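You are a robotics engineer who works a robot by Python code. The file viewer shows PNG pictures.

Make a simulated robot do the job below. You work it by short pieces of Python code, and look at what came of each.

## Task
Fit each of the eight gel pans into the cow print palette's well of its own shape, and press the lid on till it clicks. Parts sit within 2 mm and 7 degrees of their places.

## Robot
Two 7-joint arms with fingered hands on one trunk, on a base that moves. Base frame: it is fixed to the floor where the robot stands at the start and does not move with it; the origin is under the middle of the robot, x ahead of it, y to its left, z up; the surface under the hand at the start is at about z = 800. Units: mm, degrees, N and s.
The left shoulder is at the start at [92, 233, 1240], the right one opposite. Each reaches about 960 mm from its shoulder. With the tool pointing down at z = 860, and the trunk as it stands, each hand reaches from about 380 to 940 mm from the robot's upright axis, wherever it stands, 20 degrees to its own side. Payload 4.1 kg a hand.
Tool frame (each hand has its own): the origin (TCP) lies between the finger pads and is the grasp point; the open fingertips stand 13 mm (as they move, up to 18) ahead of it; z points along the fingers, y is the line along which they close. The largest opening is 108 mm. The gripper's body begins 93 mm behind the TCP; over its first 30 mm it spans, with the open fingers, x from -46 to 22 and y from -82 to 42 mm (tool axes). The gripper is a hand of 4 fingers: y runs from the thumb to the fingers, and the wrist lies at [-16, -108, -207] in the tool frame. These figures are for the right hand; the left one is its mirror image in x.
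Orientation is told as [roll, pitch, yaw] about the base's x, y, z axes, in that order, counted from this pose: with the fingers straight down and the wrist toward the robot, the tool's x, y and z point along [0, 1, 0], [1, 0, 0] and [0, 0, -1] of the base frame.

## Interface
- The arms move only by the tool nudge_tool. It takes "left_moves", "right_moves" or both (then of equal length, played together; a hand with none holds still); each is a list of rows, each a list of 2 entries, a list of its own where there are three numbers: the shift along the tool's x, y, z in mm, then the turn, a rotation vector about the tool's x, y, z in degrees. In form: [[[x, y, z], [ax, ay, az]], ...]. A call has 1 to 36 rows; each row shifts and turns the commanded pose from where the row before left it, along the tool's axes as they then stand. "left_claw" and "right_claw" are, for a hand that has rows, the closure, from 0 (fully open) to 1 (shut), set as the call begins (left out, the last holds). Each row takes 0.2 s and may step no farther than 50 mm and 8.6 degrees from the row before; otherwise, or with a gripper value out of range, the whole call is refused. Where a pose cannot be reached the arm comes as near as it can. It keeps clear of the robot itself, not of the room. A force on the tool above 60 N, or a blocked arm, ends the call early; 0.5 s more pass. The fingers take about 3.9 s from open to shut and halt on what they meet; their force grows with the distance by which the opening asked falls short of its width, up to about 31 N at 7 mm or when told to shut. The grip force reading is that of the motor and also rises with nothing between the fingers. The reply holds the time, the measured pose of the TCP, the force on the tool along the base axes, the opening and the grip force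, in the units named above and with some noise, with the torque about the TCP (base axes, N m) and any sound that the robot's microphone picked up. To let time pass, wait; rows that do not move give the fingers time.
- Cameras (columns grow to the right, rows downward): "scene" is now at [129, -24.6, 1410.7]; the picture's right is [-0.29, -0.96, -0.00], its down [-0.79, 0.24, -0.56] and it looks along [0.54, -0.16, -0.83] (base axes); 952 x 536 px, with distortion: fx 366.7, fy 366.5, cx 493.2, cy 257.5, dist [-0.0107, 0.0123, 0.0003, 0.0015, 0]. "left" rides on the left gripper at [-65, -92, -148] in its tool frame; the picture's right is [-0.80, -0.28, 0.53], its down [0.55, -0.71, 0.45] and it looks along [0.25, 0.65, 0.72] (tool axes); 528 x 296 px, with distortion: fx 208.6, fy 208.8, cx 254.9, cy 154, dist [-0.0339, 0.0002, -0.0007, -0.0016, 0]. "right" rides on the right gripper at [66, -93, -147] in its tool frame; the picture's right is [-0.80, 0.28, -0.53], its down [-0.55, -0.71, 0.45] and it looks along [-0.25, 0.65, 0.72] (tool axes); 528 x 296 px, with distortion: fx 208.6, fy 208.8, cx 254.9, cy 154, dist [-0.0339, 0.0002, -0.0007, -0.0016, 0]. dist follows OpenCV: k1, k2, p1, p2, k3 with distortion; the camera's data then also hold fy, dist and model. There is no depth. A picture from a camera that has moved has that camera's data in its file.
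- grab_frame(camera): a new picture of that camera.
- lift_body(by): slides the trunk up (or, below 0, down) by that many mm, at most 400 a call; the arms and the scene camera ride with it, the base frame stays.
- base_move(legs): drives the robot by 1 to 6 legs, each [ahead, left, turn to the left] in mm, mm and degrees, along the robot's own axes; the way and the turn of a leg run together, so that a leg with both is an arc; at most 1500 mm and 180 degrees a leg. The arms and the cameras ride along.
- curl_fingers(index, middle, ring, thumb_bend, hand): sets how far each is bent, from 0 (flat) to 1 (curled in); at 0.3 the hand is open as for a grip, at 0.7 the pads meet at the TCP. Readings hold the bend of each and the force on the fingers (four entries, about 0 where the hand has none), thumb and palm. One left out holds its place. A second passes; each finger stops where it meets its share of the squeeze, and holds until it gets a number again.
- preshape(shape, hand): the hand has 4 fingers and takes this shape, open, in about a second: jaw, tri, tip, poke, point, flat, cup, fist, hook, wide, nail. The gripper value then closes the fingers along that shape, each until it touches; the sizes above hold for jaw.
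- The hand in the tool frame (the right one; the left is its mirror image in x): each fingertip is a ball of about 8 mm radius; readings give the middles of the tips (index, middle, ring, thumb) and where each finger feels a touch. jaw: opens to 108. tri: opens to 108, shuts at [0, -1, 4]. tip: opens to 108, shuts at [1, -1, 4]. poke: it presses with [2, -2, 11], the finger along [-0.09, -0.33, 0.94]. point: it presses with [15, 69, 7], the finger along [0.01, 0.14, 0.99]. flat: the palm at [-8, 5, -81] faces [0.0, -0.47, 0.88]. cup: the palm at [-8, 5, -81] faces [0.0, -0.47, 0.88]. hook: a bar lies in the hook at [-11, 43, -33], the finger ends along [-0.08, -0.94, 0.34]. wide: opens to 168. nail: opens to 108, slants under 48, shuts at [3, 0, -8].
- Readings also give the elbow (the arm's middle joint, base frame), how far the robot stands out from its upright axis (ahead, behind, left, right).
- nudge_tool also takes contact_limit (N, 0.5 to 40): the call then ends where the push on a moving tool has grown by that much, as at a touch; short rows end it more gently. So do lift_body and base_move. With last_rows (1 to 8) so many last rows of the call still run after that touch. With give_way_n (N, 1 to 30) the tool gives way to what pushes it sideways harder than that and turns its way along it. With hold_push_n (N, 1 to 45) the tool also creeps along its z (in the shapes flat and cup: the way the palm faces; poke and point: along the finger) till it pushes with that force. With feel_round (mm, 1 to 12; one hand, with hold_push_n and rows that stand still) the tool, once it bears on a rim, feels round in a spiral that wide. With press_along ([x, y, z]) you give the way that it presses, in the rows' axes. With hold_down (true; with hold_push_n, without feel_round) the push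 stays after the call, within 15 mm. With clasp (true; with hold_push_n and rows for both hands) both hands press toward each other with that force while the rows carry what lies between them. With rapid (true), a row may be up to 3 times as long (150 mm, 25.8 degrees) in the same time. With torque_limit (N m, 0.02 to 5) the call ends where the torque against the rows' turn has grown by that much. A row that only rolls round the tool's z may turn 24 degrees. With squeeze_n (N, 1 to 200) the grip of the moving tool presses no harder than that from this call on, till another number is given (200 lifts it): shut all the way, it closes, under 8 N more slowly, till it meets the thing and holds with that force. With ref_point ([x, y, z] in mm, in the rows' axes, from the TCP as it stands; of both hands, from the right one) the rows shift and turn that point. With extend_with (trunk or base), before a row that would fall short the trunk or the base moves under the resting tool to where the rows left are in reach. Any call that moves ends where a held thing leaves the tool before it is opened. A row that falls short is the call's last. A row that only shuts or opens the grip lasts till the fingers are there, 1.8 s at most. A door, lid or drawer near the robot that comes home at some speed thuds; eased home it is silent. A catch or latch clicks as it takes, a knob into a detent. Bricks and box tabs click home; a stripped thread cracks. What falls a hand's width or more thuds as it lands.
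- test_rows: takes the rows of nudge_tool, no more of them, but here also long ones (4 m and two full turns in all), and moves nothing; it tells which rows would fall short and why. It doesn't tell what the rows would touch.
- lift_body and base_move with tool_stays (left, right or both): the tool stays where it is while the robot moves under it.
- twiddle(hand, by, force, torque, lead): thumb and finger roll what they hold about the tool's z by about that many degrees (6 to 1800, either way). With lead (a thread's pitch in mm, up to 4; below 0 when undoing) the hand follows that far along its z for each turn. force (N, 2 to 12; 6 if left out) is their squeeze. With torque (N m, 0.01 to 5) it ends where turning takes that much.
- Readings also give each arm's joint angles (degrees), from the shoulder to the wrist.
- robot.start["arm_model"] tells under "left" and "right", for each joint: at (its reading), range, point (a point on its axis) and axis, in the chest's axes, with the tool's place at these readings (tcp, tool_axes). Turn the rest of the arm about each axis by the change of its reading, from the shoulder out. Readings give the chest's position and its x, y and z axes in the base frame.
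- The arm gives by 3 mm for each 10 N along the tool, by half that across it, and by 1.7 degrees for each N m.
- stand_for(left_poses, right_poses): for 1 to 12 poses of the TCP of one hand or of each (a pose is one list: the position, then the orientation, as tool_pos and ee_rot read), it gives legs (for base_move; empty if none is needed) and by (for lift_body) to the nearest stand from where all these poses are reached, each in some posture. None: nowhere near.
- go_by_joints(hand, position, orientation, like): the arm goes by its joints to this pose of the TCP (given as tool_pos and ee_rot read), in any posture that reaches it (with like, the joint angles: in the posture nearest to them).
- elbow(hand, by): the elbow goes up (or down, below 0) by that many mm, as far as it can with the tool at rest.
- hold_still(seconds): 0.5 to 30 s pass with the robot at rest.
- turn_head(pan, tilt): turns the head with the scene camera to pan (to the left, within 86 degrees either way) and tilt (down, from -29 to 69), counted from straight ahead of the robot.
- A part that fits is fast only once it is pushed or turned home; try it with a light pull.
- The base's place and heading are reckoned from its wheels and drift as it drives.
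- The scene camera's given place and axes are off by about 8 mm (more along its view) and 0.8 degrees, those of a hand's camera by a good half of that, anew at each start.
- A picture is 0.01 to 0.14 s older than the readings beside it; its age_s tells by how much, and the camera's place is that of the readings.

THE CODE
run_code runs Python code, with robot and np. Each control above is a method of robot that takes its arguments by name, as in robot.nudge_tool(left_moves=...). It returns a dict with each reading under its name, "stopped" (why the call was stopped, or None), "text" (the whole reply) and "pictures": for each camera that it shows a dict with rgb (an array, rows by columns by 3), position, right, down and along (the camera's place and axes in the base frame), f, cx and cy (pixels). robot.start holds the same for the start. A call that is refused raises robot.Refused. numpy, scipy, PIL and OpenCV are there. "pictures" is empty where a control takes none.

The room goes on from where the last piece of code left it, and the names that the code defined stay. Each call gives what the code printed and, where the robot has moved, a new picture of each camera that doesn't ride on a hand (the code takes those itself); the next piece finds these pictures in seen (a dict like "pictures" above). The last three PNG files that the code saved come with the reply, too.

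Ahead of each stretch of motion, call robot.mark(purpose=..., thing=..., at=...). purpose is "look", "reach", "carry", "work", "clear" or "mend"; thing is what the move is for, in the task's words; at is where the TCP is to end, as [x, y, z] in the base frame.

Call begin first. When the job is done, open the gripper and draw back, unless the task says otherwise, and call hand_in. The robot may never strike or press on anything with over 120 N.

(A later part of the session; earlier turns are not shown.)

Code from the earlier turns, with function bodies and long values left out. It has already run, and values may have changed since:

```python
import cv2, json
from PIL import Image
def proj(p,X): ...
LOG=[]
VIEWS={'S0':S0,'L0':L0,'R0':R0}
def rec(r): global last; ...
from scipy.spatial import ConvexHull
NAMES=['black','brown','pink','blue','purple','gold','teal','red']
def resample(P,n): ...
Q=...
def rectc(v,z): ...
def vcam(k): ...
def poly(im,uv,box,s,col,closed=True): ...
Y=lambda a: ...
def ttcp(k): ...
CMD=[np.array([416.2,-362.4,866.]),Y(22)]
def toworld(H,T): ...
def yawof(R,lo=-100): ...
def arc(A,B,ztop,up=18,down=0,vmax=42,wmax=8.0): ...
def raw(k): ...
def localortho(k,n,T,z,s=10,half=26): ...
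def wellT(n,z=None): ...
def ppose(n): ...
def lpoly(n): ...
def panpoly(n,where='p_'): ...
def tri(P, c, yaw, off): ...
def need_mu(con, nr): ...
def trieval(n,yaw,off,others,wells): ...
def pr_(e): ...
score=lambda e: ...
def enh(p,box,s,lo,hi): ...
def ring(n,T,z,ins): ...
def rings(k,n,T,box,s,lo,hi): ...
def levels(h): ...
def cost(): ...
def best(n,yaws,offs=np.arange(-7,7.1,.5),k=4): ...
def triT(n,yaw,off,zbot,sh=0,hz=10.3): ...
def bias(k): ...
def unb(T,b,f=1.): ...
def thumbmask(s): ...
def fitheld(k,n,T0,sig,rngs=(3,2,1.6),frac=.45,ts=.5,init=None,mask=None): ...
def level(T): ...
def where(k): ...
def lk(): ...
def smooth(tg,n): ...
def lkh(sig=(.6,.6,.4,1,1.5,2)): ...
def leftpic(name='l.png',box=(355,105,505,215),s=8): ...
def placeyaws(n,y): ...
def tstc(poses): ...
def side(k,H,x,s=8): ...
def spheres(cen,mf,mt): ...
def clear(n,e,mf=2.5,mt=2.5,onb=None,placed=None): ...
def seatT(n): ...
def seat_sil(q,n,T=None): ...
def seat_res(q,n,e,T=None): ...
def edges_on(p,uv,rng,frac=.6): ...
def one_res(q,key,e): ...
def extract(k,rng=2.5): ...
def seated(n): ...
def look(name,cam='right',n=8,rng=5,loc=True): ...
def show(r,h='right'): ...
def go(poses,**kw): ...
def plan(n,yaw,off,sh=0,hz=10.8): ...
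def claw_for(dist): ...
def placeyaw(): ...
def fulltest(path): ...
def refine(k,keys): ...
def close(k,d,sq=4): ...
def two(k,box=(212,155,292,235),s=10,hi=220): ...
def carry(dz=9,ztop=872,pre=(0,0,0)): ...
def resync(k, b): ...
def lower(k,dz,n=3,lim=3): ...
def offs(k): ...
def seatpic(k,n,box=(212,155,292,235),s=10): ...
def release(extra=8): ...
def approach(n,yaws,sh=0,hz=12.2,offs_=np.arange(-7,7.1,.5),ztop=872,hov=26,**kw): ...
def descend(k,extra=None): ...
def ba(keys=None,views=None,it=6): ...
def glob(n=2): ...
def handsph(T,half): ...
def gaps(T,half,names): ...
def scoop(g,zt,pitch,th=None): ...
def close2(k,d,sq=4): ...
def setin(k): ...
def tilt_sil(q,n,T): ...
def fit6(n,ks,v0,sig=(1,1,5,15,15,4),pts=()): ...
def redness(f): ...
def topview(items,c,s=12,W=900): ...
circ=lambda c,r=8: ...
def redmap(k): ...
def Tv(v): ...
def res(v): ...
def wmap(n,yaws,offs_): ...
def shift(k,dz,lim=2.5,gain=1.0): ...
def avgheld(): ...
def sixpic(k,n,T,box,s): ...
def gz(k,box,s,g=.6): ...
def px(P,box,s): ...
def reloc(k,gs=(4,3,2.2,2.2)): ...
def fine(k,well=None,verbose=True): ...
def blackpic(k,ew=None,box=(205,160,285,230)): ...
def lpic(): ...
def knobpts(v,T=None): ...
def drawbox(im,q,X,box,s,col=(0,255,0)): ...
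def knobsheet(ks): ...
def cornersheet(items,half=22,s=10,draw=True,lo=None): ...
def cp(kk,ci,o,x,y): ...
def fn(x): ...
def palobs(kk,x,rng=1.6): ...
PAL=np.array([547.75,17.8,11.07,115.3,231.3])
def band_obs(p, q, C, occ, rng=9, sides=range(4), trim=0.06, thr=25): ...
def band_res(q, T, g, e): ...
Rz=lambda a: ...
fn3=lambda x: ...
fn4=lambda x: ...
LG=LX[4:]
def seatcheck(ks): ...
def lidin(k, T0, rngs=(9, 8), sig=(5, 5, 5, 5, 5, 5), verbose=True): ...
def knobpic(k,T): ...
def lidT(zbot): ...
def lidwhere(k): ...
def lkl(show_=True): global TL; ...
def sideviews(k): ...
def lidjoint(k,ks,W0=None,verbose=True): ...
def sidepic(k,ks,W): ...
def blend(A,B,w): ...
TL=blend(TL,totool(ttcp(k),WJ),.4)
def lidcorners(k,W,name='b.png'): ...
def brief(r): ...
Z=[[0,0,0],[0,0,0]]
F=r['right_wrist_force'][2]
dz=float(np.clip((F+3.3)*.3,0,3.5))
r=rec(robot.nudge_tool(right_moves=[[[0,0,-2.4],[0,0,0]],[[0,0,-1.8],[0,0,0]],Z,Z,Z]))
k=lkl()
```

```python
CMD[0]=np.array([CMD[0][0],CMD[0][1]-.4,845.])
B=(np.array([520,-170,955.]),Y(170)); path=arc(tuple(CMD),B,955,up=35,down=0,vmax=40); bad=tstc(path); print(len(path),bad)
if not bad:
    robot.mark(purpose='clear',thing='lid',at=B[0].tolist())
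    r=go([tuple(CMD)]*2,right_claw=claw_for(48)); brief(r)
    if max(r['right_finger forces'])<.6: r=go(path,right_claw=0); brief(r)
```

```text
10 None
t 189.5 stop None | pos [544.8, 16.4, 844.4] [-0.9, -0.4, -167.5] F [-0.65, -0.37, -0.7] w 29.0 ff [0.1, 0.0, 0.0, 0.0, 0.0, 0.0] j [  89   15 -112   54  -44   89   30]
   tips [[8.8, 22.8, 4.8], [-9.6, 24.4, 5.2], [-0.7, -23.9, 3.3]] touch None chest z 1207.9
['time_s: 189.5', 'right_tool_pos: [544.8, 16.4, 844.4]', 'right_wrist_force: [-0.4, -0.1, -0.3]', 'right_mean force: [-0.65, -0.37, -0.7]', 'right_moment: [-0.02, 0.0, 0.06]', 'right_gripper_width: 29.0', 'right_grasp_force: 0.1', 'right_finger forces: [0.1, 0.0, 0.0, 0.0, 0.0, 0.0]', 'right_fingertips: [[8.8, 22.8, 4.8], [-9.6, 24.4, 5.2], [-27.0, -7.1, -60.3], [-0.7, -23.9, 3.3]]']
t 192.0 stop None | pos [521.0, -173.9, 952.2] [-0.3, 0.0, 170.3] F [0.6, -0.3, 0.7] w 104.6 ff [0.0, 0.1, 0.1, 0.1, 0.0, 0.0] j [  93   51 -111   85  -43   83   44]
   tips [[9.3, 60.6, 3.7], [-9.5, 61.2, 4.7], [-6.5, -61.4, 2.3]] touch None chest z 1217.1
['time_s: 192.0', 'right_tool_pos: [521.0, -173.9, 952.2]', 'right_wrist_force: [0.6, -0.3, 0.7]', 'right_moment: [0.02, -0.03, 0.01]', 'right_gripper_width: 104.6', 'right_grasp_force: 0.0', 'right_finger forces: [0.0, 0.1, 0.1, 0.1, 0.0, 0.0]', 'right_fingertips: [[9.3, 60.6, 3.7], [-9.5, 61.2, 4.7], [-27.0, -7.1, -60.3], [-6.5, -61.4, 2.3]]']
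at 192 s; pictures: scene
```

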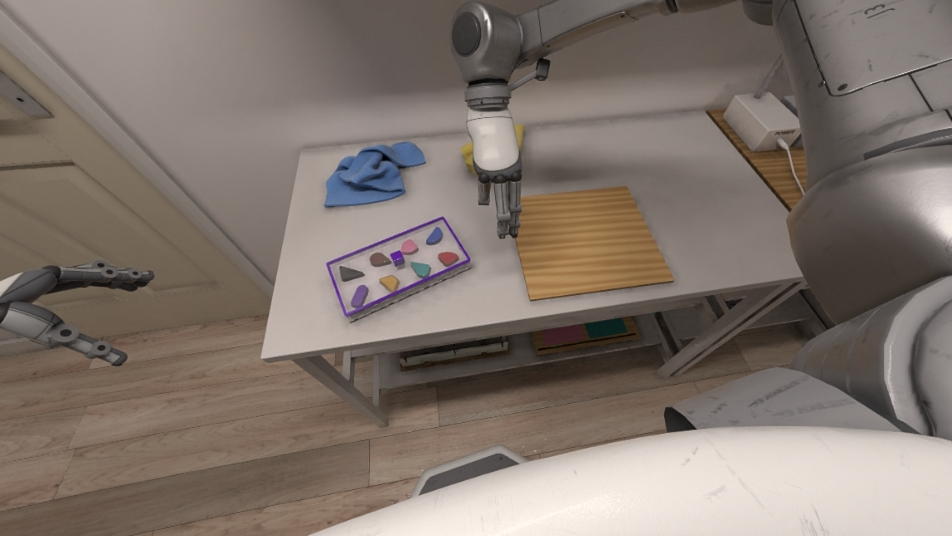

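```python
W=toworld(ttcp(k),TL); ims=[]
for kk,cam,ref,box in(('S96','scene','S84',(320,210,480,330)),('L96','left','L84',(355,100,515,220))):
    p=look(kk,cam,n=14,loc=False); Q['v_'+kk]=Q['v_'+ref].copy(); p['pal']=False; p['occ0']=p['occ'].copy(); m=np.zeros_like(p['occ']); q=vcam(kk)
    cv2.polylines(m,[proj(q,resample(rectc(np.r_[0,0,0,LG[:2]-LG[2]],-1),60)@W[1].T+W[0]).astype(np.int32)],True,1,9)
    u=proj(q,knobpts(np.array([0,0,0,27,27,24,0]))@W[1].T+W[0]); cv2.fillConvexPoly(m,u[ConvexHull(u).vertices].astype(np.int32),1); p['occ']=p['occ']|m
    for g in(4,3,2): extract(kk,g); ba(['v_'+kk],[kk],7)
    print(kk,'view change',Q['v_'+kk]-Q['v_'+ref]); im=gz(kk,box,5,1)
    for n in NAMES: poly(im,seat_sil(vcam(kk),n),box,5,(0,255,0))
    ims.append(np.vstack([gz(kk,box,5,1),im]))
Image.fromarray(np.hstack(ims)).save('a.png')
seatcheck(['S96','L96','R95']); lidjoint('S96',['L96'],W,False)
Image.fromarray(np.vstack([VIEWS['S0']['rgb'],VIEWS['S96']['rgb']])).save('b.png')
```

```text
S96 view change [ 1.15 -0.82  0.3  -0.06 -0.09  0.06]
L96 view change [ 1.25  1.01  1.88  0.06  0.06 -0.  ]
{'S96': np.float64(0.08409496310517775), 'L96': np.float64(-0.06274782942673568), 'R95': np.float64(0.1975388641605523)}
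black ['S96', 'L96', 'R95'] shift [-0.2 -0.2 -0.4] turn [ 1.7  2.8 -1.3]
brown ['S96', 'L96', 'R95'] shift [ 0.1 -0.7 -0.7] turn [ 1.1 -2.1  1.1]
pink ['S96', 'L96', 'R95'] shift [-0.1 -0.6 -0.2] turn [1.6 2.7 2.6]
blue ['S96', 'L96', 'R95'] shift [-0.5  0.1 -0.8] turn [-2.6  0.5 -0.9]
purple ['S96', 'L96'] shift [ 0.3 -0.3 -0.3] turn [-0.5 -0.4  0.2]
gold ['S96', 'L96'] shift [-0.2 -0.  -0.1] turn [-0.7 -0.1  0. ]
teal ['S96', 'L96', 'R95'] shift [ 0.3  0.1 -0.7] turn [-0.1  3.8 -0.8]
red ['S96', 'L96', 'R95'] shift [ 0.   0.3 -0.6] turn [-2.6 -0.2  2. ]
['S96', 'L96'] off [ 1.07 -1.08] above plate -7.51 turn [0.52 0.69 0.18] eb [-0.05 -0.25] mad 0.28
at 192 s; pictures: a.png, b.png
```

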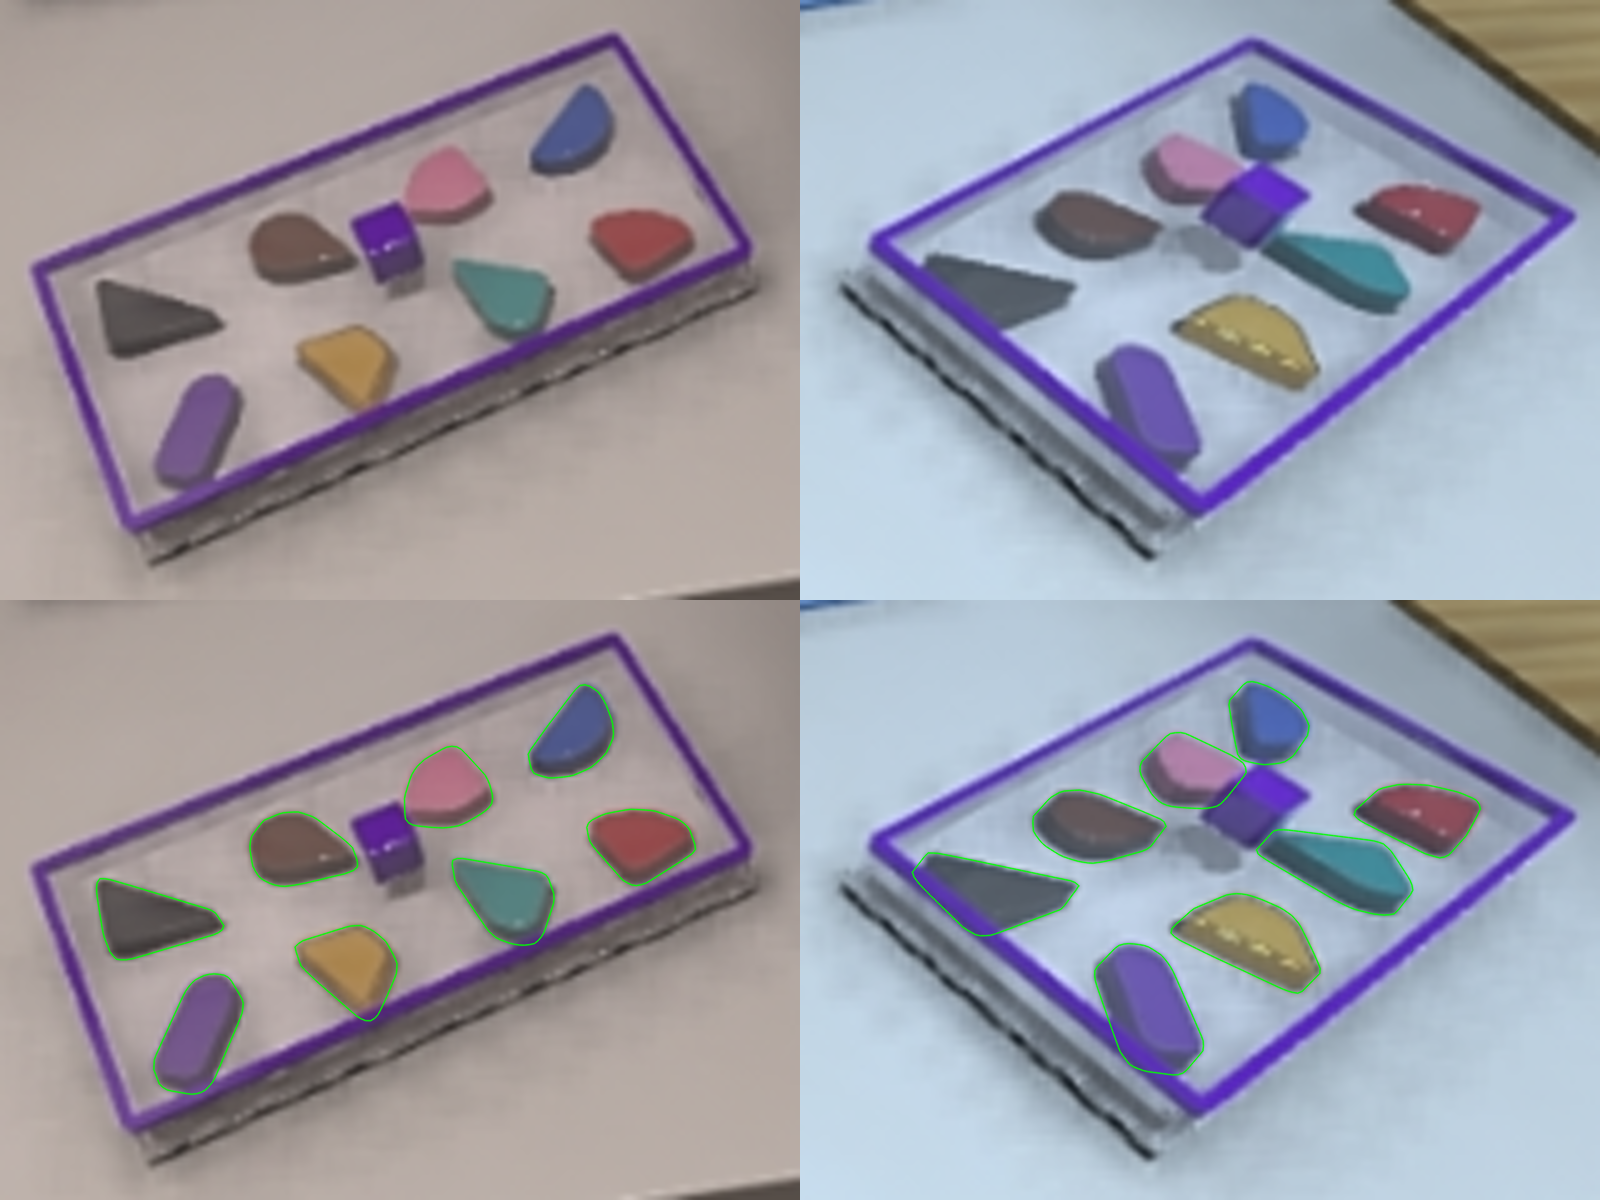

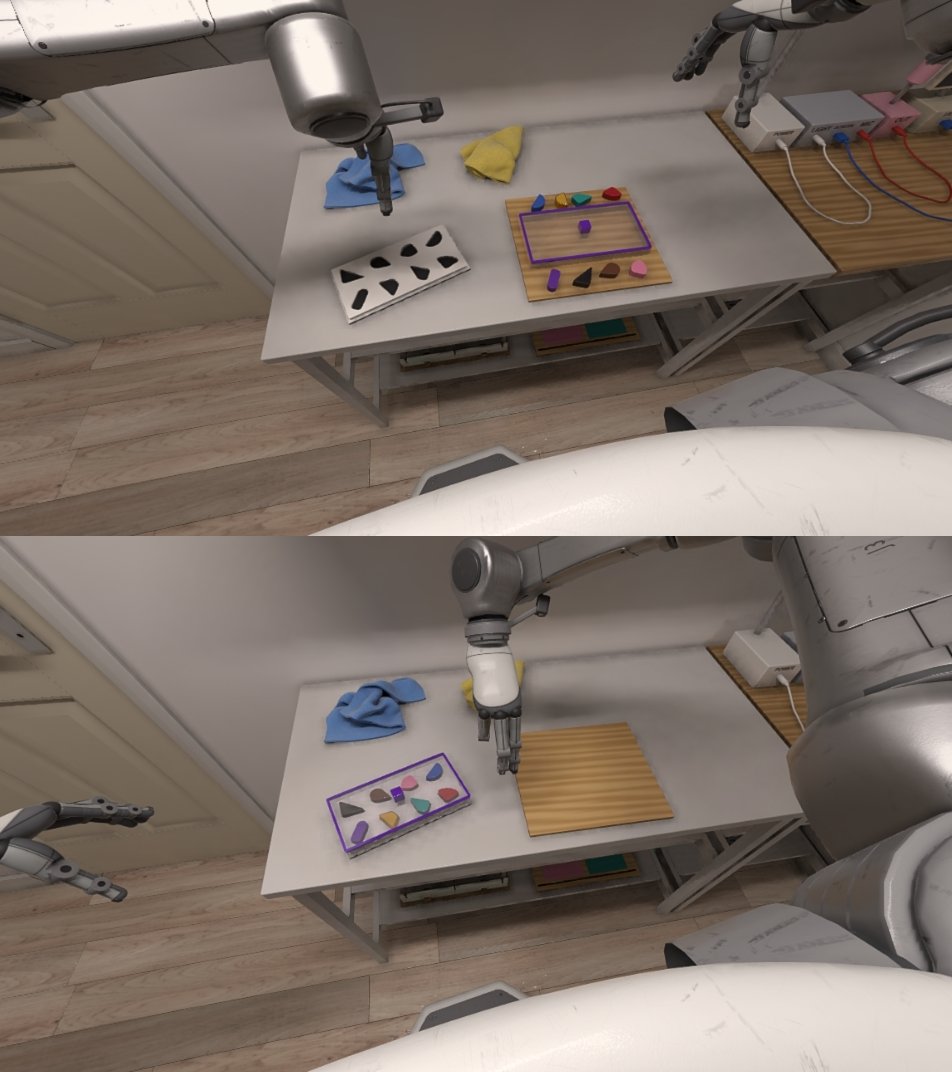

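Request:
hand_in()

```text
Handed in.
```

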